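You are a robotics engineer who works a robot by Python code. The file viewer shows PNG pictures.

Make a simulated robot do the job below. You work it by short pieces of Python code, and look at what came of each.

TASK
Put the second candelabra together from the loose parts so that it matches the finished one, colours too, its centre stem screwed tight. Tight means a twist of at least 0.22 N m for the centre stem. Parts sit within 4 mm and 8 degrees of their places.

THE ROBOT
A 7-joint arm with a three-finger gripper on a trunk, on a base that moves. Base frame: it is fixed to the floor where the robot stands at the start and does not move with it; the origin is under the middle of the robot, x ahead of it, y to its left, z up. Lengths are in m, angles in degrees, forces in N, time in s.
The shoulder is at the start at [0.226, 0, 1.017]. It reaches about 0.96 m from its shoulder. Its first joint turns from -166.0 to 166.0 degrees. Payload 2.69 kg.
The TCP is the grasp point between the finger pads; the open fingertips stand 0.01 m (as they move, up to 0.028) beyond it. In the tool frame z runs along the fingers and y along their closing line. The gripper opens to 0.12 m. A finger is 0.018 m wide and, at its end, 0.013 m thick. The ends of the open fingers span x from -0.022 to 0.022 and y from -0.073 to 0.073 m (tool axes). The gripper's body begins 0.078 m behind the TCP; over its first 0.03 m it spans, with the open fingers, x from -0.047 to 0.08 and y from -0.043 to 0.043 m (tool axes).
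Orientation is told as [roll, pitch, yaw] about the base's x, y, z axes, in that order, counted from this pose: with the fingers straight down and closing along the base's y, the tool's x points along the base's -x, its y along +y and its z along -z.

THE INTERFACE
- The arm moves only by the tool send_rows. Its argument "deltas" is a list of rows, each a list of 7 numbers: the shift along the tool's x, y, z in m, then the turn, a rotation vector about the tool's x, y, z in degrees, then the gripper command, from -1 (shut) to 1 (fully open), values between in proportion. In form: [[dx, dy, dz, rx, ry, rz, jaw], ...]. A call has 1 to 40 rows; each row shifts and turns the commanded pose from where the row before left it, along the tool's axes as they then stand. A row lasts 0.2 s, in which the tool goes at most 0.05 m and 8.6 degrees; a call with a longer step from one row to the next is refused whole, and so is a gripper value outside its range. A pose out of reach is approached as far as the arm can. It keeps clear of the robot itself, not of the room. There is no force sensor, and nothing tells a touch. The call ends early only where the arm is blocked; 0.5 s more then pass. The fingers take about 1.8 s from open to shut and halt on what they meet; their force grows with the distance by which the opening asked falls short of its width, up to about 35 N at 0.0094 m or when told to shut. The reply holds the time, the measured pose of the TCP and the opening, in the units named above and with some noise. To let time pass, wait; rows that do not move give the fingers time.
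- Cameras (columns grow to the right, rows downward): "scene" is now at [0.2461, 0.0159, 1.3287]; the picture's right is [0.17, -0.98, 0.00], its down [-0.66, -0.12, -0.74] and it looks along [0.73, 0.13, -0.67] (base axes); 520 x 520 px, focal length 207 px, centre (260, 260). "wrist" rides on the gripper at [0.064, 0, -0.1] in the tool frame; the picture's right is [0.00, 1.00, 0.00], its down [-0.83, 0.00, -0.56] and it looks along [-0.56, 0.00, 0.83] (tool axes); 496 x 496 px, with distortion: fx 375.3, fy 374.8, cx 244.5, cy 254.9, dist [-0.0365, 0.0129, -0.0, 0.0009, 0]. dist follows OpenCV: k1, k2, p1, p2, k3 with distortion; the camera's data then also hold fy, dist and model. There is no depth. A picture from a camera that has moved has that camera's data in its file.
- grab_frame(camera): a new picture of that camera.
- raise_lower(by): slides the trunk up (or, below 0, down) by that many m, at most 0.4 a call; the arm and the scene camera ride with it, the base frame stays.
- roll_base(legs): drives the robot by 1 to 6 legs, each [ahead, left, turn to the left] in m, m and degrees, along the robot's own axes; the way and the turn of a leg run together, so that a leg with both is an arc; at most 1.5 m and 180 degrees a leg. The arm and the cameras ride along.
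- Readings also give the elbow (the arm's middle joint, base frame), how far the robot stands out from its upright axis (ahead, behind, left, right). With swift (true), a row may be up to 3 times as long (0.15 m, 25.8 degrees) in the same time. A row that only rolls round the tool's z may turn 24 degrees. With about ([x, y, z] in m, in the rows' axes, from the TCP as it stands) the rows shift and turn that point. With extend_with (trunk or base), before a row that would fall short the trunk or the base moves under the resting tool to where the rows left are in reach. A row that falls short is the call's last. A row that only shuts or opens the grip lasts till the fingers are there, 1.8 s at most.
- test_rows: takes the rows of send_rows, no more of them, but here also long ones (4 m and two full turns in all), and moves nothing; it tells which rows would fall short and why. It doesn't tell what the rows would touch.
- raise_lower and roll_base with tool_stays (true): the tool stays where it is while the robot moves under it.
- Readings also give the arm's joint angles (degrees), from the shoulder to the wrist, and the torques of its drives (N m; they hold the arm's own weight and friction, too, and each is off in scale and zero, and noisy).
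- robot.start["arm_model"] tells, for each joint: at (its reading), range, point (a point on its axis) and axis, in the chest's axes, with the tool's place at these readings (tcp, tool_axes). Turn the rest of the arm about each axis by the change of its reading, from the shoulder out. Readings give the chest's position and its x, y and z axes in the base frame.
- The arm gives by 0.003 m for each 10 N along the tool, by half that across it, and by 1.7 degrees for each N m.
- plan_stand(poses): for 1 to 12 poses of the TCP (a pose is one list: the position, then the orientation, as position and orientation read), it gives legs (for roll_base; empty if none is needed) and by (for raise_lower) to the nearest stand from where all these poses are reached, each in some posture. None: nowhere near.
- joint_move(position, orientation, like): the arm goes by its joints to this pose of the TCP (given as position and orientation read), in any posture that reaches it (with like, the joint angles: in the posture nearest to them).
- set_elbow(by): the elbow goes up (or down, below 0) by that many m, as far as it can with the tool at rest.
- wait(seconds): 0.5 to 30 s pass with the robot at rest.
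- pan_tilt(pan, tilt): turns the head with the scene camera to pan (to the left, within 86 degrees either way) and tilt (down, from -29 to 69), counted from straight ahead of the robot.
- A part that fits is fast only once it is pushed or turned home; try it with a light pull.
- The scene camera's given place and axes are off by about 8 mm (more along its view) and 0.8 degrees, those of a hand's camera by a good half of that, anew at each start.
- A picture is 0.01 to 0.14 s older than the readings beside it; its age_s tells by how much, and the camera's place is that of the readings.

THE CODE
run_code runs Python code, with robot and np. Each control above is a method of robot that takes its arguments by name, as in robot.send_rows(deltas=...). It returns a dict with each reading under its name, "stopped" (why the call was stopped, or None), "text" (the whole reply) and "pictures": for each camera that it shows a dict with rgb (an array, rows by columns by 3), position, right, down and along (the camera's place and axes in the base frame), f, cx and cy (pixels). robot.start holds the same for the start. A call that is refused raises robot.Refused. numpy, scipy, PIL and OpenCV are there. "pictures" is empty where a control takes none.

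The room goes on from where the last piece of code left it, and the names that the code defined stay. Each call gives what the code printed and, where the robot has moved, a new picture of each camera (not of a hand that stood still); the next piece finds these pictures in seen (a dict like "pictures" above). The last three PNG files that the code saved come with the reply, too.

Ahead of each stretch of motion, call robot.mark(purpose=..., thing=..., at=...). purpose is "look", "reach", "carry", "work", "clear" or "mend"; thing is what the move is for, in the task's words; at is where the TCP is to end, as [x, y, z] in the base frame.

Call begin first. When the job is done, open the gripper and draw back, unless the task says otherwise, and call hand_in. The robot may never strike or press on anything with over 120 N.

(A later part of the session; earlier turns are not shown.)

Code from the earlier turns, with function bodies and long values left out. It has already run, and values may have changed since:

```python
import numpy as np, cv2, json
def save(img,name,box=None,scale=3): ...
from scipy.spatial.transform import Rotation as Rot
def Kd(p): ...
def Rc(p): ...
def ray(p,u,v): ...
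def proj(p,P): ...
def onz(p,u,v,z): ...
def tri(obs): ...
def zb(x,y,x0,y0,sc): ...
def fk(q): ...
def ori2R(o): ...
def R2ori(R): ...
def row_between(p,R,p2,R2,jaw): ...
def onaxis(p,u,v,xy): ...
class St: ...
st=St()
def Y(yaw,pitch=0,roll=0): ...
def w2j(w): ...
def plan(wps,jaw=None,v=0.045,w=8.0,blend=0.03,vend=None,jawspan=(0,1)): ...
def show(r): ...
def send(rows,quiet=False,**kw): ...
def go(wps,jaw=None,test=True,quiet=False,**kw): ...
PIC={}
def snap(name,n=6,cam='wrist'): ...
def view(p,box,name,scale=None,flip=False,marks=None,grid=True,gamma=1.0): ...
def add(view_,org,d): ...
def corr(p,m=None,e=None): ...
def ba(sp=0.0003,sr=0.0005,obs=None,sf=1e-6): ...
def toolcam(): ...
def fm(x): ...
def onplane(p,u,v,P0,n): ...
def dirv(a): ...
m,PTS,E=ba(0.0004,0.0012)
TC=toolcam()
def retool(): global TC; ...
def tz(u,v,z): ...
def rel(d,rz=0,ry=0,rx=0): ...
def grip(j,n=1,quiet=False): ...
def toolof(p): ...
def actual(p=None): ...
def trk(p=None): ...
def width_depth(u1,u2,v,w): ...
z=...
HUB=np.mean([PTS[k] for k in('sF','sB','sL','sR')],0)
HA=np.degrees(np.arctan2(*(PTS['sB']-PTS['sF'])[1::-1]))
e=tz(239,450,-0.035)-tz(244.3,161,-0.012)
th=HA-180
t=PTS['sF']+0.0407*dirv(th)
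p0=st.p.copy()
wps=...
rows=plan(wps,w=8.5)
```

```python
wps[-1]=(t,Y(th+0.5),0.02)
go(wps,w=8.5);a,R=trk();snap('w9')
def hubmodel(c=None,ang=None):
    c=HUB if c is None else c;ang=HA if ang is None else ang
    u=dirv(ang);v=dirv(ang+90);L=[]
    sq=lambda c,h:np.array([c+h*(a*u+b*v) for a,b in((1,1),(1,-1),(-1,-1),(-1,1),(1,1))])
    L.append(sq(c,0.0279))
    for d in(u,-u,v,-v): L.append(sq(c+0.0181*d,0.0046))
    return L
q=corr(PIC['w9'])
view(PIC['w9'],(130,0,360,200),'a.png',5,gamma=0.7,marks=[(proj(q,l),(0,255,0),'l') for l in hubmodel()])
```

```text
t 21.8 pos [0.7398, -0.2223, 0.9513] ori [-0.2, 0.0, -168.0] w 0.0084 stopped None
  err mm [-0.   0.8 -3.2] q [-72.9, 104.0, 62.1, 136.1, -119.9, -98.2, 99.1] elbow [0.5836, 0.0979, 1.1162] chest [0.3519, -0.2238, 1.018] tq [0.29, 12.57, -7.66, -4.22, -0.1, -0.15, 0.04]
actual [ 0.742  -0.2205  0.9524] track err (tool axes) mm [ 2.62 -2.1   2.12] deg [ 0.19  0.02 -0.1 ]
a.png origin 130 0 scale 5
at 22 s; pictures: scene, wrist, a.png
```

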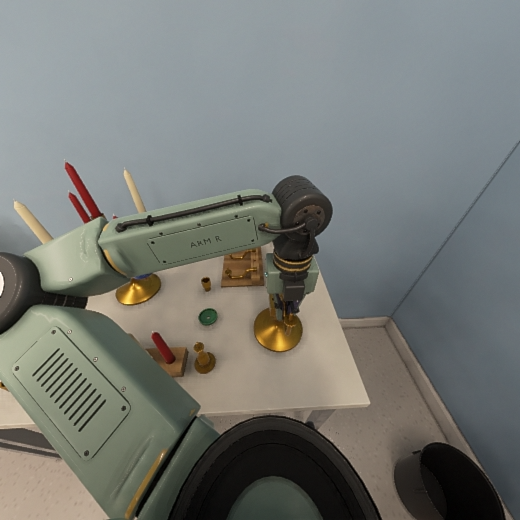

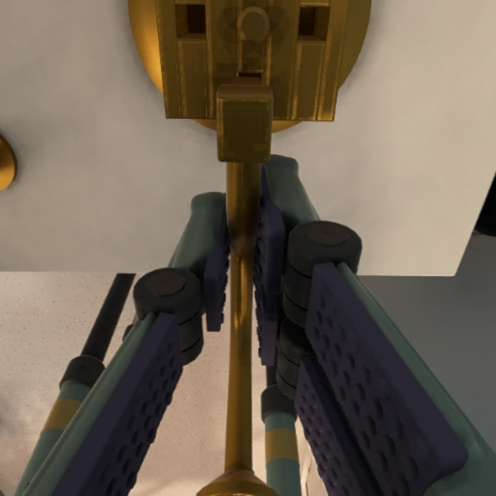

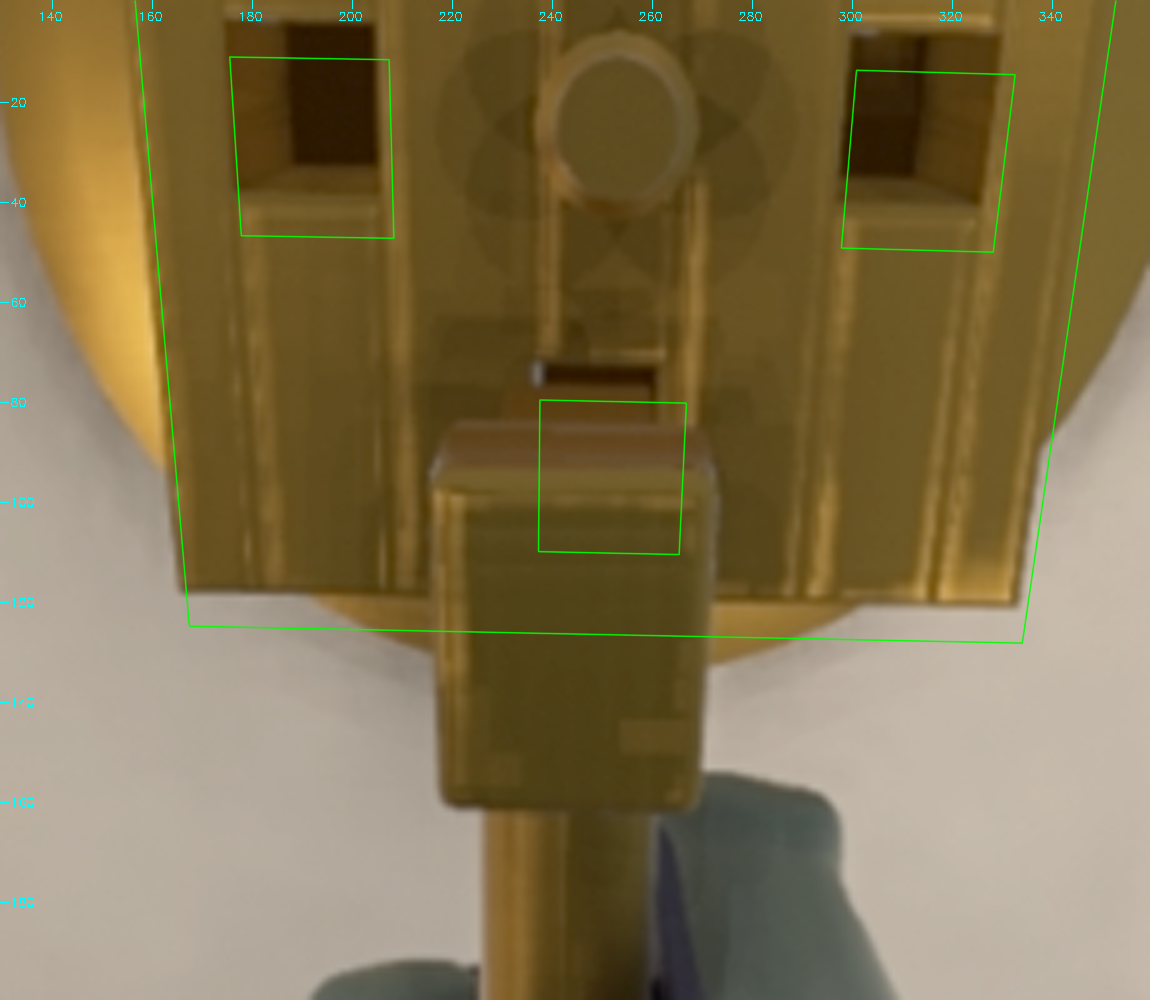

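```python
add('w9',(130,0,5),{'hFL':(178,592),'hFR':(1020,608),'sL':(305,109),'sR':(918,116),'stud':(618,128)})
add('w6',(190,70,8),{'b2':(371,500)})
old=TC['position'].copy()
m,PTS,E=ba(0.0003,0.001);MT=m.copy();retool()
HUB=np.mean([PTS[k] for k in('sF','sB','sL','sR')],0);print(HUB,[np.linalg.norm(PTS[a]-PTS[b]) for a,b in(('hFR','hFL'),('hFL','hBL'),('sL','sR'),('sF','sB'))])
def tool_of_world(P,p,e=None):
    q=corr(p,MT,e);return (np.array(P)-q['position'])@Rc(q)@Rc(TC).T+TC['position']
for k in('sF','hFL','hFR','sL','sR','stud'): print(k,tool_of_world(PTS[k],PIC['w9'],E['w9']))
z=tool_of_world(PTS['sF'],PIC['w9'],E['w9'])[2]
print('slot inner edge',tz(236,72.5,z),tz(265,72.8,z))
for w in(0.008,0.0085): print(w,width_depth(230.3,260.6,76.6,w))
a,R=actual(PIC['w7']);z7=tool_of_world(PTS['wFR'],PIC['w7'])[2];print('rack slot at grasp',tz(245,92.5,z7),tz(245,131.3,z7))
trk(PIC['w9'])
```

```text
cost 65.0 mount mm [0.1528 2.134  1.144 ] deg [-0.0356  0.2002 -0.3622] f -8.010754178034475e-10 sd [0.3172 1.7632 2.613 ] [0.0609 0.0672 0.0775]
w1 rms 0.25 [-0.07 -0.28  0.08] [-0.016  0.007 -0.013] []
w2 rms 0.15 [0.03 0.07 0.01] [ 0.039 -0.01   0.011] []
w3 rms 0.20 [-0.56  0.26 -0.1 ] [0.1   0.018 0.051] []
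w4 rms 0.26 [1.06 0.31 0.41] [-0.036 -0.149  0.009] []
w5 rms 0.16 [ 0.03 -0.49 -0.37] [-0.053  0.001 -0.028] []
w6 rms 0.02 [-0.05  0.1   0.03] [0.005 0.003 0.001] []
w9 rms 0.14 [-0.06 -0.04 -0.04] [ 0.008  0.005 -0.017] []
tip z [ 0.0185  0.0181 -0.0009  0.0005] [ 0.0619 -0.0001 -0.099 ]
[ 0.7982 -0.2107  0.9239] [np.float64(0.055620965255689166), np.float64(0.0552789398329746), np.float64(0.03579878232955965), np.float64(0.036145220901366085)]
sF [0.0404 0.002  0.0285]
hFL [ 0.0306 -0.026   0.0287]
hFR [0.0304 0.0297 0.0284]
sL [ 0.0584 -0.0158  0.0283]
sR [0.0584 0.02   0.0286]
stud [0.0583 0.002  0.0047]
slot inner edge [ 0.0447 -0.0026  0.0285] [0.0447 0.0064 0.0285]
0.008 [0.0464 0.0003 0.0089]
0.0085 [0.0454 0.0003 0.0157]
rack slot at grasp [ 0.0451  0.0002 -0.0061] [ 0.0362  0.0003 -0.0061]
actual [ 0.7407 -0.2209  0.9524] track err (tool axes) mm [ 1.28 -2.05  2.12] deg [ 0.19  0.02 -0.1 ]
at 22 s; pictures: none, as the robot has not moved
```

```python
def hubcheck(name,slot,box=(190,30,300,140),sc=9):
    p=snap(name);trk(p)
    print('slot in tool (world model)',tool_of_world(PTS[slot],p))
    q=corr(p);view(p,box,'a.png',sc,gamma=0.6)
    view(p,(130,0,360,200),'b.png',4,gamma=0.7,marks=[(proj(q,l),(0,255,0),'l') for l in hubmodel()])
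go([rel([-0.0004,0.0016,0.008])],v=0.006)
hubcheck('w10','sF')
```

```text
t 22.7 pos [0.7412, -0.2248, 0.9451] ori [-0.2, 0.0, -167.9] w 0.0084 stopped None
  err mm [ 1.4 -0.  -1.4] q [-72.5, 103.5, 63.2, 136.7, -118.9, -97.6, 98.5] elbow [0.5851, 0.0972, 1.1201] chest [0.3519, -0.2239, 1.018] tq [0.35, 12.58, -7.49, -3.28, 0.05, 0.01, 0.0]
actual [ 0.7414 -0.2231  0.9451] track err (tool axes) mm [ 1.91 -1.33  1.36] deg [ 0.14 -0.12 -0.19]
slot in tool (world model) [ 0.0402 -0.0003  0.0212]
a.png origin 190 30 scale 9
b.png origin 130 0 scale 4
at 23 s; pictures: scene, wrist, a.png, b.png
```

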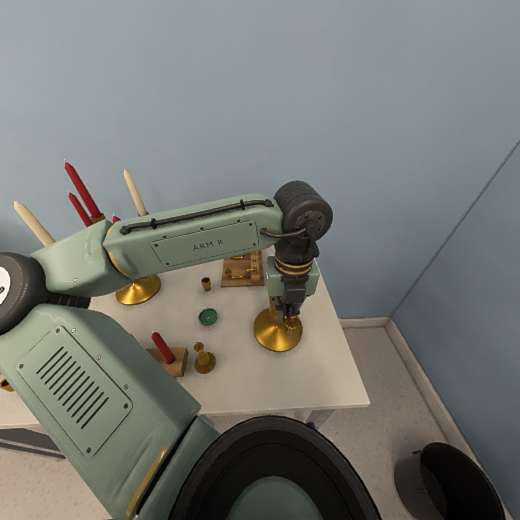

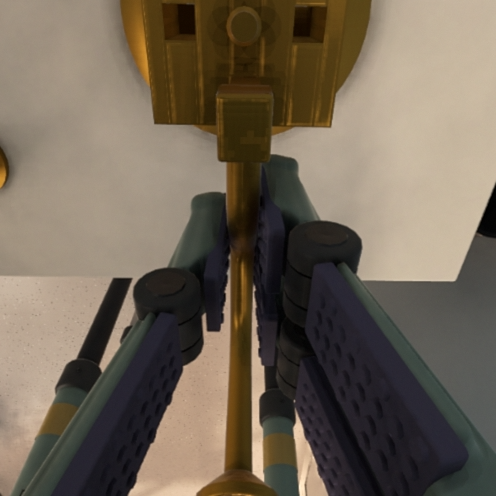

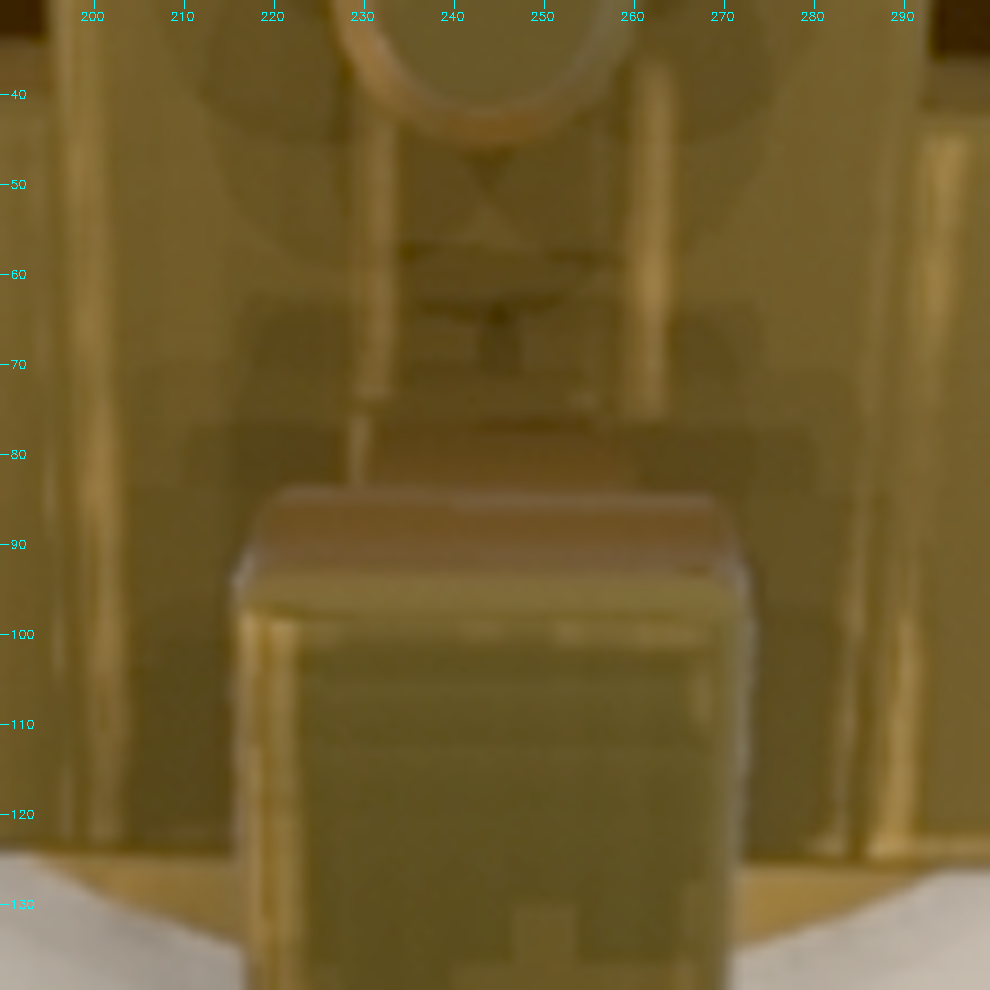

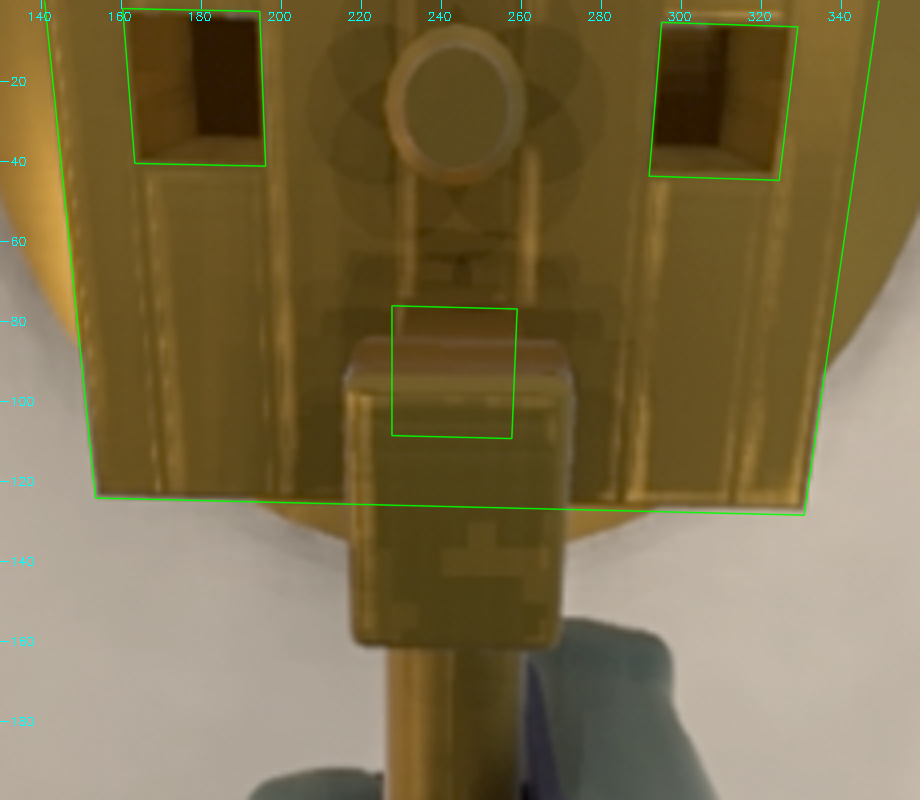

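```python
send([[-0.0008,-0.0006,0.0005,0,0,0,-1],[0,0,0.0015,0,0,0,-1],[0,0,0.002,0,0,0,-1],[0,0,0.002,0,0,0,-1]])
hubcheck('w11','sF')
```

```text
t 23.8 pos [0.7388, -0.2235, 0.9389] ori [-0.2, 0.0, -167.9] w 0.0084 stopped None
  err mm [-0.1  0.9 -1.6] q [-72.6, 103.1, 63.8, 137.3, -118.1, -97.3, 98.3] elbow [0.5833, 0.0977, 1.1145] chest [0.3519, -0.2238, 1.018] tq [-0.04, 12.05, -7.49, -3.32, 0.01, 0.04, 0.11]
actual [ 0.7401 -0.2228  0.9402] track err (tool axes) mm [ 1.53 -1.3   0.34] deg [ 0.22  0.03 -0.17]
slot in tool (world model) [0.0413 0.0003 0.0163]
a.png origin 190 30 scale 9
b.png origin 130 0 scale 4
at 24 s; pictures: scene, wrist, a.png, b.png
```

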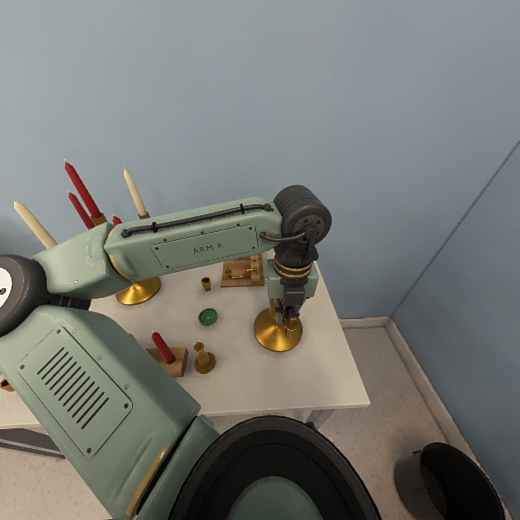

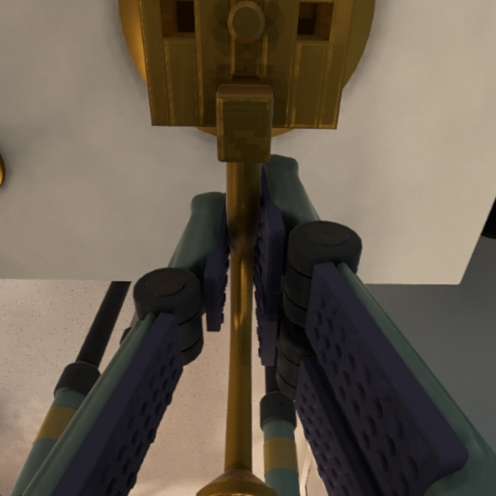

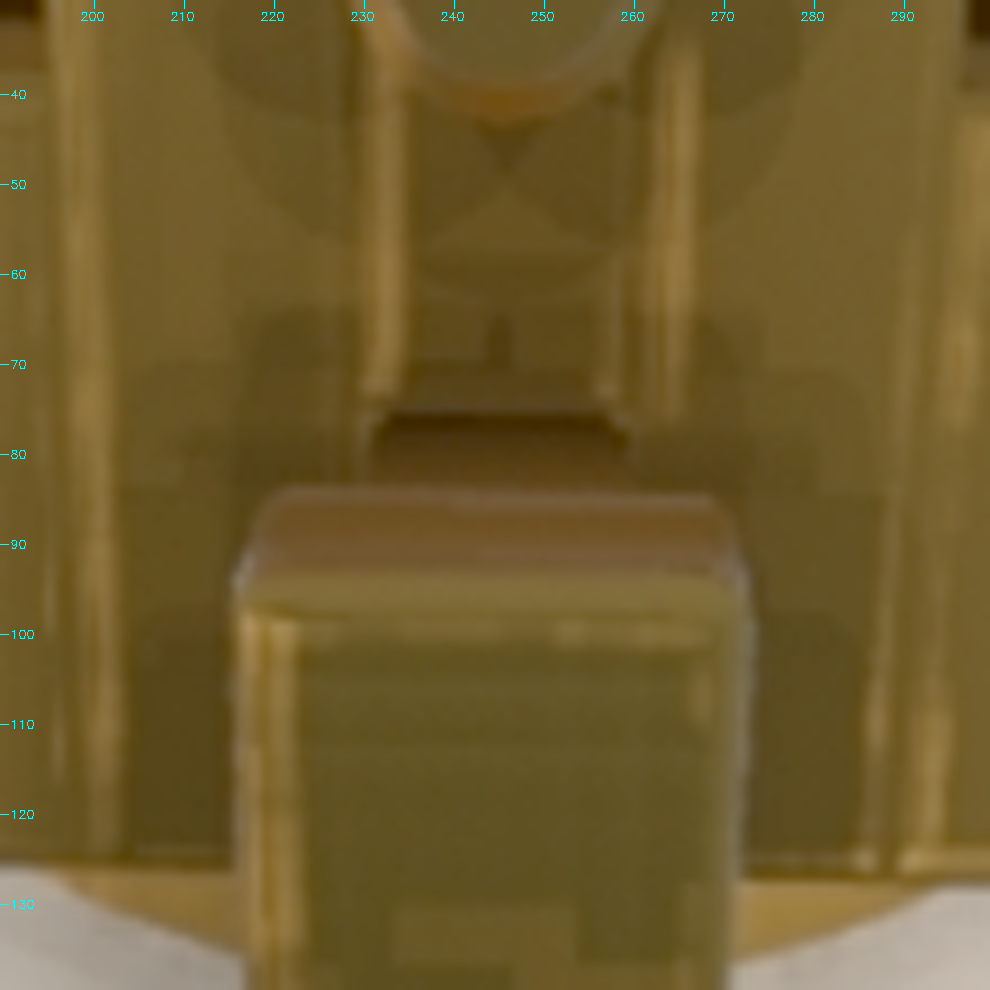

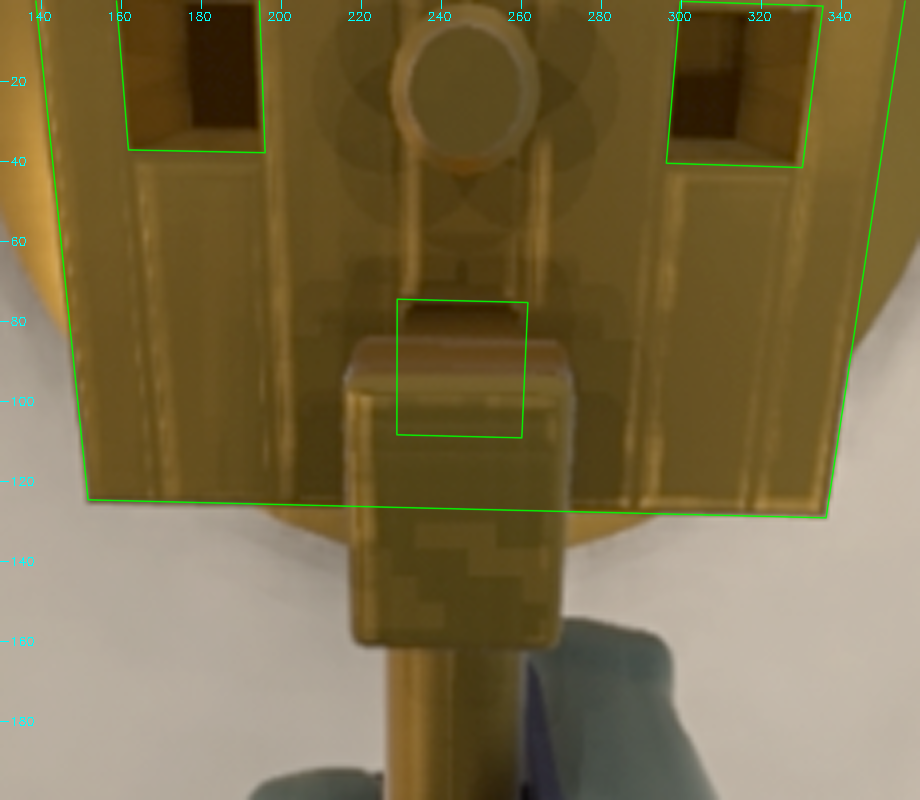

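```python
go([rel([0,0,0.007])],v=0.003)
hubcheck('w12','sF')
```

```text
t 25.1 pos [0.7393, -0.2243, 0.9317] ori [-0.2, 0.0, -167.9] w 0.0084 stopped None
  err mm [ 0.4  0.1 -1.8] q [-72.6, 102.5, 64.8, 138.0, -117.1, -96.9, 98.1] elbow [0.5872, 0.1001, 1.1092] chest [0.3519, -0.2238, 1.018] tq [0.57, 12.26, -7.26, -3.26, 0.06, 0.06, 0.01]
actual [ 0.7387 -0.2227  0.9323] track err (tool axes) mm [ 0.24 -1.69  1.23] deg [ 0.17 -0.06 -0.12]
slot in tool (world model) [0.0426 0.0006 0.0084]
a.png origin 190 30 scale 9
b.png origin 130 0 scale 4
at 25 s; pictures: scene, wrist, a.png, b.png
```

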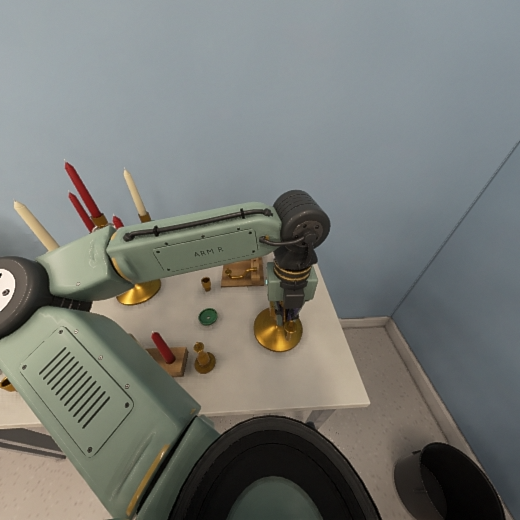

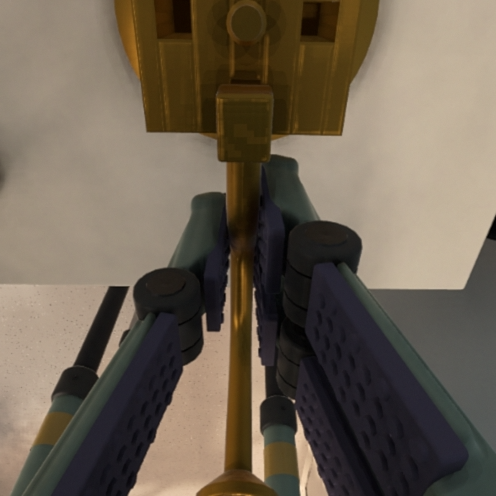

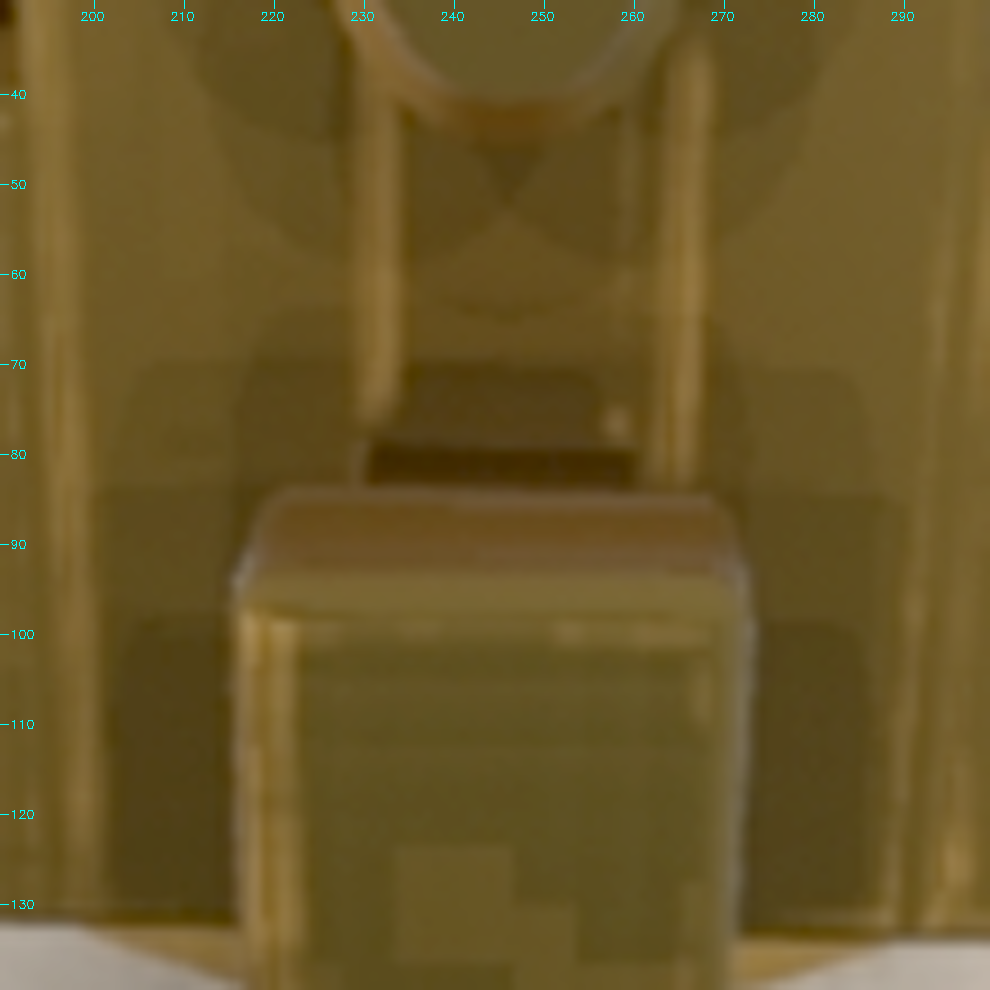

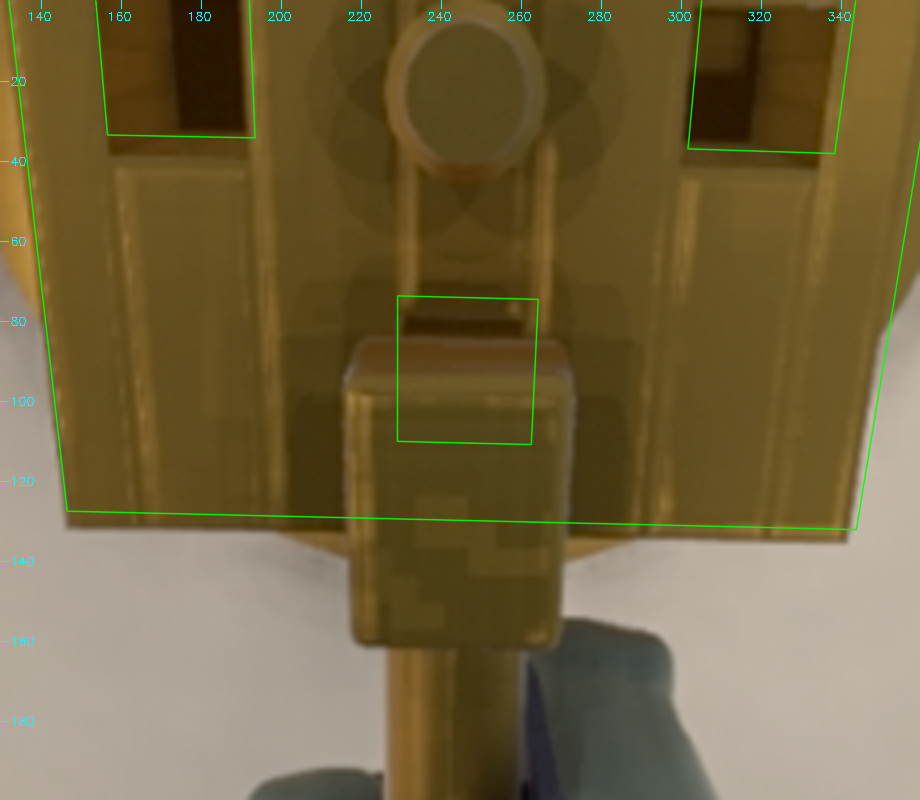

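```python
go([rel([0.0003,0,0.015])],v=0.005)
hubcheck('w13','sF')
```

```text
t 26.2 pos [0.7385, -0.2235, 0.9205] ori [-0.2, 0.3, -167.8] w 0.0084 stopped None
  err mm [-0.7  0.8  2. ] q [-72.8, 102.1, 66.7, 139.1, -115.2, -95.5, 97.9] elbow [0.5885, 0.1027, 1.107] chest [0.3517, -0.2238, 1.0177] tq [0.67, 11.19, -4.85, -0.72, -0.61, 0.04, -0.03]
actual [ 0.7411 -0.2236  0.9206] track err (tool axes) mm [ 2.08 -0.29 -2.12] deg [ 0.14  0.34 -0.15]
slot in tool (world model) [ 0.0405 -0.0008 -0.003 ]
a.png origin 190 30 scale 9
b.png origin 130 0 scale 4
at 26 s; pictures: scene, wrist, a.png, b.png
```

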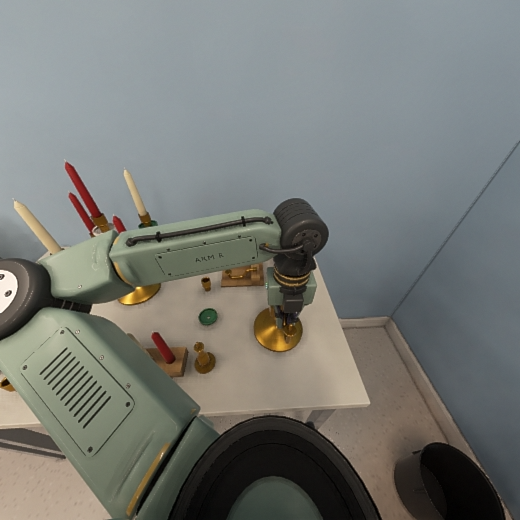

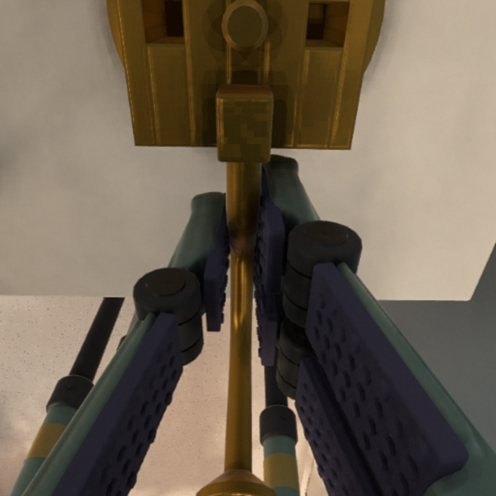

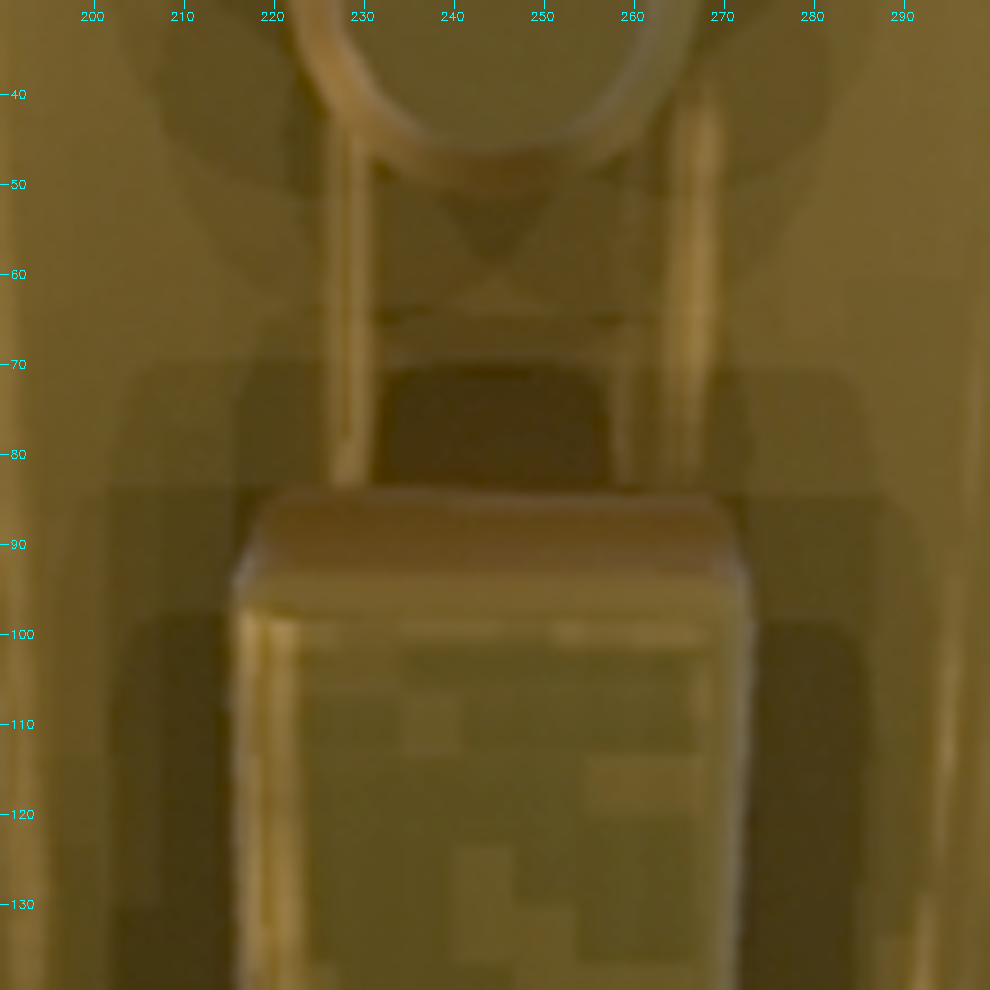

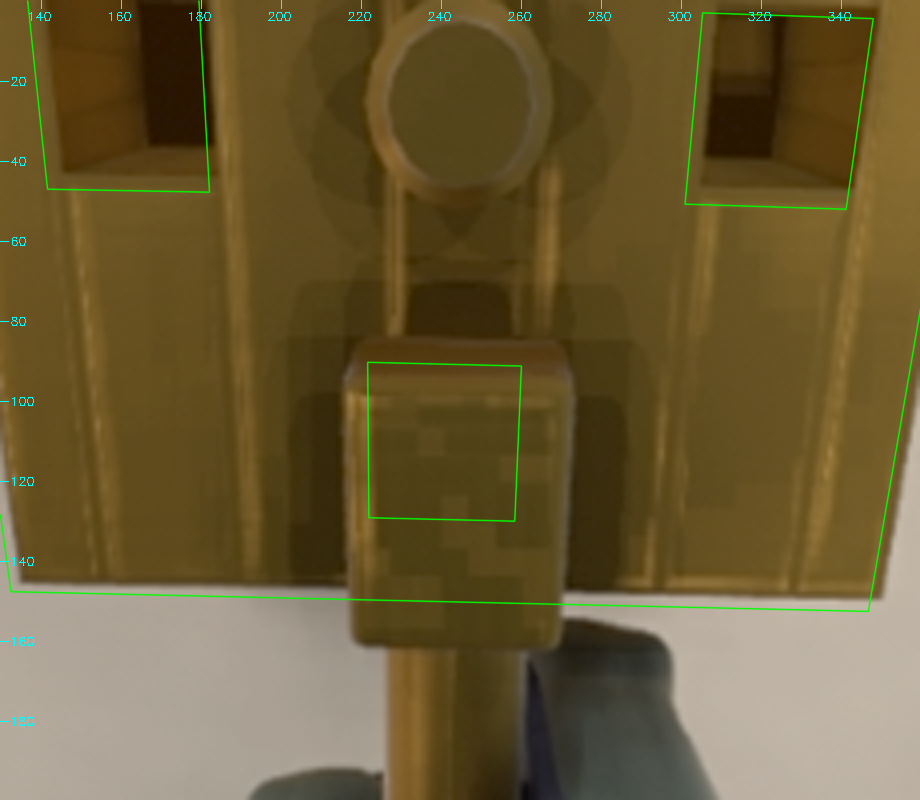

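```python
def about(pt,rv,d=(0,0,0)):
    Rr=Rot.from_rotvec(rv,degrees=True).as_matrix();pt=np.array(pt,float)
    return (st.p+st.R@(pt-Rr@pt+np.array(d,float)),st.R@Rr)
print('hub front edge w13',width_depth(134.5,350.3,147,0.0556),'w9',width_depth(165.1,333.5,119.5,0.0556))
robot.mark(purpose='work',thing='tall arm',at=list(st.p))
go([about([0.0407,0,0.006],[0,-1.1,0])],w=0.5)
hubcheck('w14','sF')
```

```text
hub front edge w13 [ 0.0315 -0.0003 -0.0036] w9 [0.0306 0.0018 0.0282]
t 27.4 pos [0.741, -0.2229, 0.9184] ori [0.0, -1.0, -168.0] w 0.0084 stopped None
  err mm [ 1.7  1.4 -0.9] q [-72.5, 101.8, 67.3, 138.3, -115.8, -96.0, 98.5] elbow [0.5898, 0.0999, 1.105] chest [0.3518, -0.2238, 1.0175] tq [0.31, 13.26, -7.49, -2.92, -0.23, 0.02, 0.11]
actual [ 0.7403 -0.2234  0.9177] track err (tool axes) mm [ 1.27 -0.64  1.58] deg [ 0.1  -0.02  0.01]
slot in tool (world model) [ 0.0411 -0.0006 -0.007 ]
a.png origin 190 30 scale 9
b.png origin 130 0 scale 4
at 27 s; pictures: scene, wrist, a.png, b.png
```

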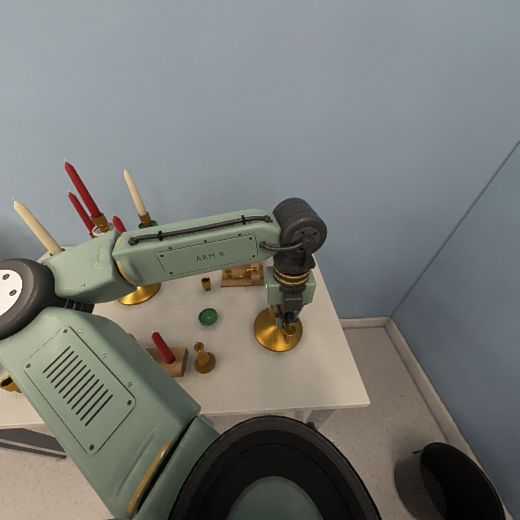

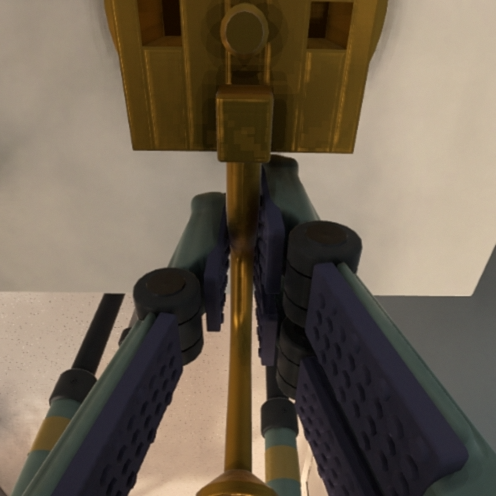

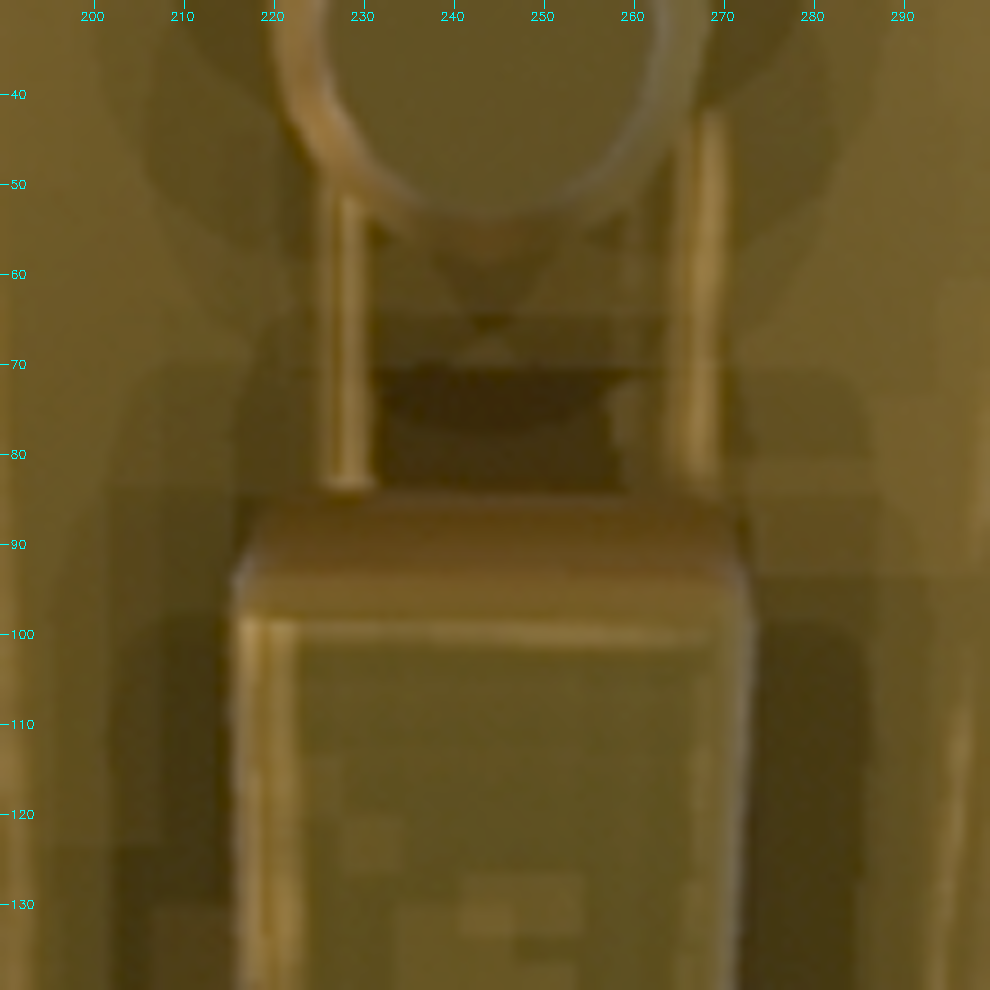

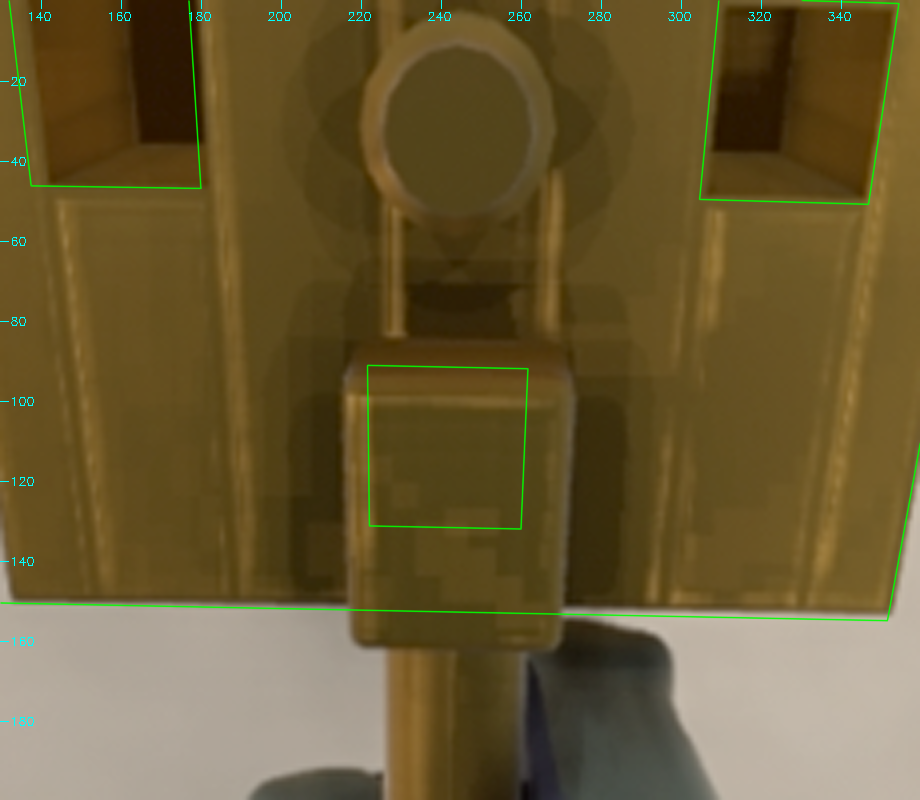

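```python
def edge_sub(p,a,b,n=1,pol=0,wid=3):
    """strongest colour edge between pixel a and b"""
    from scipy.ndimage import map_coordinates,gaussian_filter1d
    a=np.array(a,float);b=np.array(b,float);L=np.linalg.norm(b-a);d=(b-a)/L;nn=np.array([-d[1],d[0]])
    t=np.arange(0,L,0.1);pr=0
    for k in np.linspace(-wid,wid,2*int(wid)+1):
        X=a+t[:,None]*d+k*nn
        pr=pr+np.stack([map_coordinates(p['rgb'][...,c].astype(float),[X[:,1],X[:,0]],order=1) for c in range(3)],1)
    g=np.linalg.norm(gaussian_filter1d(pr,7,axis=0,order=1,mode='nearest'),axis=1)
    return a+t[np.argmax(g)]*d
def hubz(p,v=135):
    l=edge_sub(p,(110,v),(175,v));r=edge_sub(p,(320,v),(380,v));return width_depth(l[0],r[0],v,0.0556)
go([rel([0,0,0.002])],v=0.002);snap('w15');trk(PIC['w15'])
for k in('w13','w14','w15'): print(k,hubz(PIC[k]))
```

```text
t 28.5 pos [0.7401, -0.2233, 0.9167] ori [0.0, -1.0, -168.0] w 0.0084 stopped None
  err mm [ 0.9  1.  -0.6] q [-72.6, 101.6, 67.5, 138.5, -115.5, -95.9, 98.7] elbow [0.5867, 0.0993, 1.1024] chest [0.3518, -0.2239, 1.0175] tq [0.8, 12.76, -6.59, -3.05, -0.03, -0.15, -0.07]
actual [ 0.7396 -0.2219  0.9171] track err (tool axes) mm [ 0.91 -2.29  0.15] deg [0.22 0.12 0.  ]
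w13 [ 0.0346 -0.0002 -0.0035]
w14 [ 0.0354 -0.0002 -0.0063]
w15 [ 0.0359  0.0004 -0.0079]
at 28 s; pictures: scene, wrist
```

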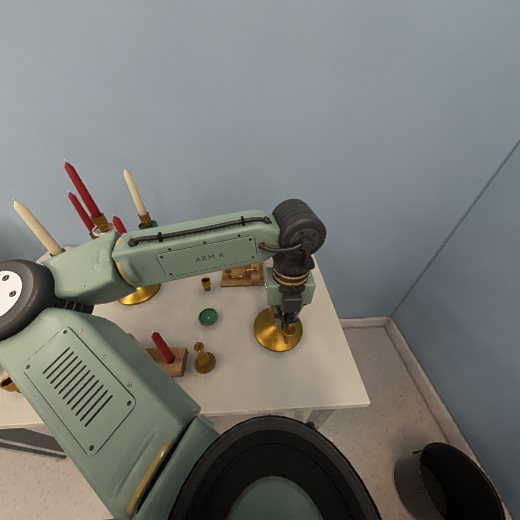

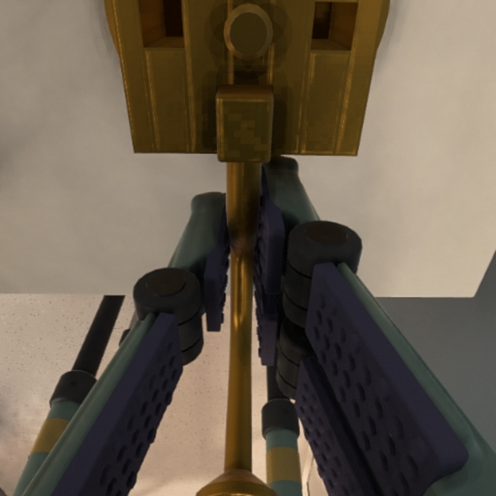

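```python
go([rel([0,0,0.0025])],v=0.0025);snap('w16');trk(PIC['w16'])
for k in('w15','w16'): print(k,hubz(PIC[k]))
view(PIC['w16'],(190,50,300,180),'a.png',7,gamma=0.6)
```

```text
t 28.9 pos [0.7402, -0.2235, 0.9163] ori [-0.3, -0.7, -168.0] w 0.0084 stopped None
  err mm [1.  0.8 1.5] q [-72.5, 101.6, 67.6, 138.6, -115.2, -95.8, 98.3] elbow [0.5876, 0.0986, 1.1035] chest [0.3515, -0.2237, 1.0177] tq [1.57, 12.08, -5.63, -1.7, -0.2, 0.69, 0.12]
actual [ 0.7406 -0.2229  0.915 ] track err (tool axes) mm [ 1.64 -1.14 -0.29] deg [ 0.25  0.36 -0.11]
w15 [ 0.0359  0.0004 -0.0079]
w16 [ 0.0359  0.0004 -0.008 ]
a.png origin 190 50 scale 7
at 29 s; pictures: scene, wrist, a.png
```

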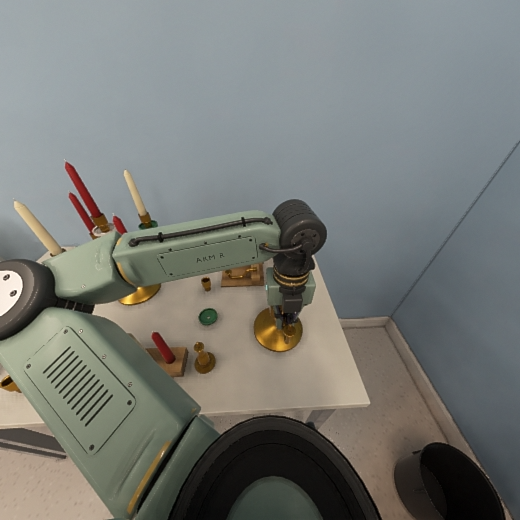

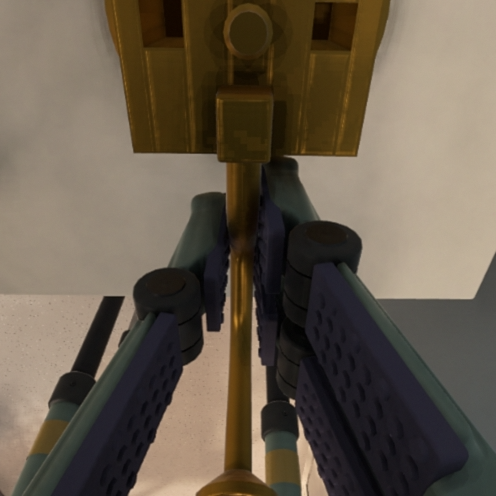

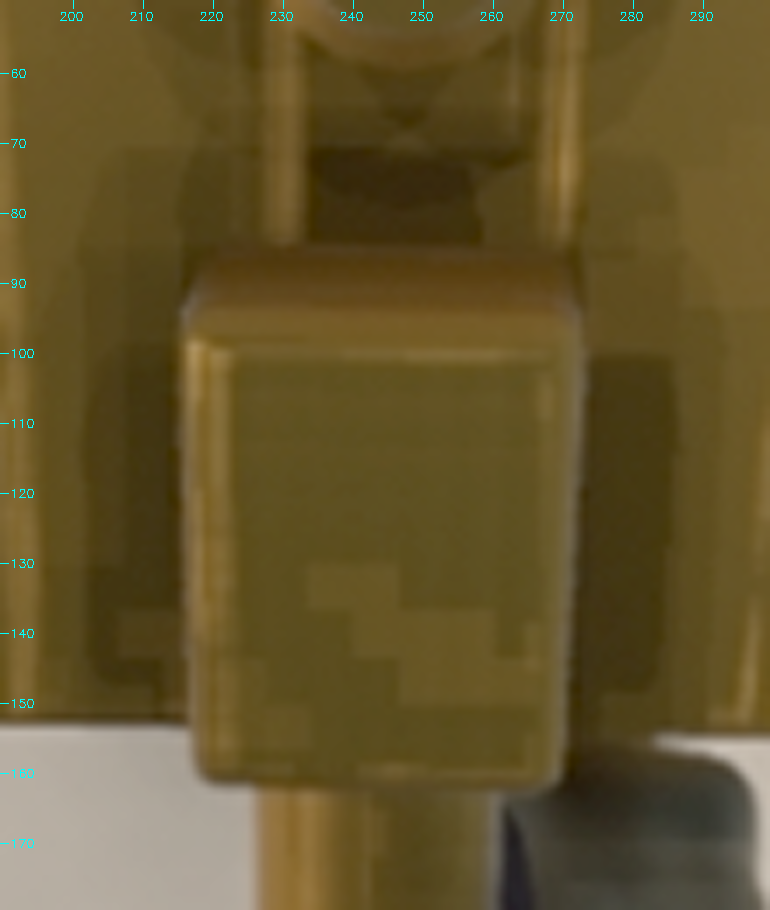

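```python
print({k:PTS[k].round(4).tolist() for k in('b1','b2','b3','b4','c1','c2','c3','c4','rFR','wFR')})
robot.mark(purpose='clear',thing='tall arm',at=[0.74,-0.223,1.02])
send([[0,0,-0.002,0,0,0,w2j(0.03)],[0,0,0,0,0,0,w2j(0.03)]],quiet=True)
g=PTS['b1']+0.038*dirv(102)
p0=st.p.copy()
go([(p0+[0,0,0.05],None,0.03)],quiet=True);snap('w17')
robot.mark(purpose='reach',thing='low arm',at=[g[0],g[1],0.821])
go([(p0+[0.003,0,0.115],Y(-165)),([0.83,-0.18,1.04],Y(-65)),([0.93,-0.11,0.99],Y(35)),([g[0]-0.001,g[1]+0.001,0.93],Y(98)),([g[0]-0.001,g[1]+0.001,0.872],Y(102),0.025)],w=8.5)
trk();snap('w18')
view(PIC['w17'],(100,0,390,300),'a.png',3,gamma=0.7)
view(PIC['w18'],(180,30,310,330),'b.png',4,gamma=0.7,marks=[(proj(corr(PIC['w18']),[PTS['b1'],PTS['c1']]),(255,0,0))])
```

```text
{'b1': [0.9758, -0.1117, 0.8432], 'b2': [1.0273, -0.1004, 0.8427], 'b3': [1.079, -0.0889, 0.8426], 'b4': [1.1281, -0.0782, 0.8429], 'c1': [0.9569, -0.0221, 0.8313], 'c2': [1.0073, -0.009, 0.8789], 'c3': [1.0609, 0.0013, 0.8304], 'c4': [1.1112, 0.0151, 0.8778], 'rFR': [0.9509, -0.1482, 0.7952], 'wFR': [0.948, -0.1331, 0.8327]}
t 38.2 pos [0.9679, -0.0725, 0.8717] ori [0.0, 0.1, 101.8] w 0.0305 stopped None
  err mm [ 1.   1.  -0.3] q [-64.0, 106.9, 92.5, 93.4, -106.8, -86.5, -130.4] elbow [0.6381, 0.0686, 1.1192] chest [0.3513, -0.2238, 1.0152] tq [0.38, 19.56, -9.64, -2.07, -0.03, -0.12, 0.09]
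actual [ 0.9685 -0.0717  0.8719] track err (tool axes) mm [-1.5  -1.94  0.15] deg [0.12 0.04 0.21]
a.png origin 100 0 scale 3
b.png origin 180 30 scale 4
at 38 s; pictures: scene, wrist, a.png, b.png
```

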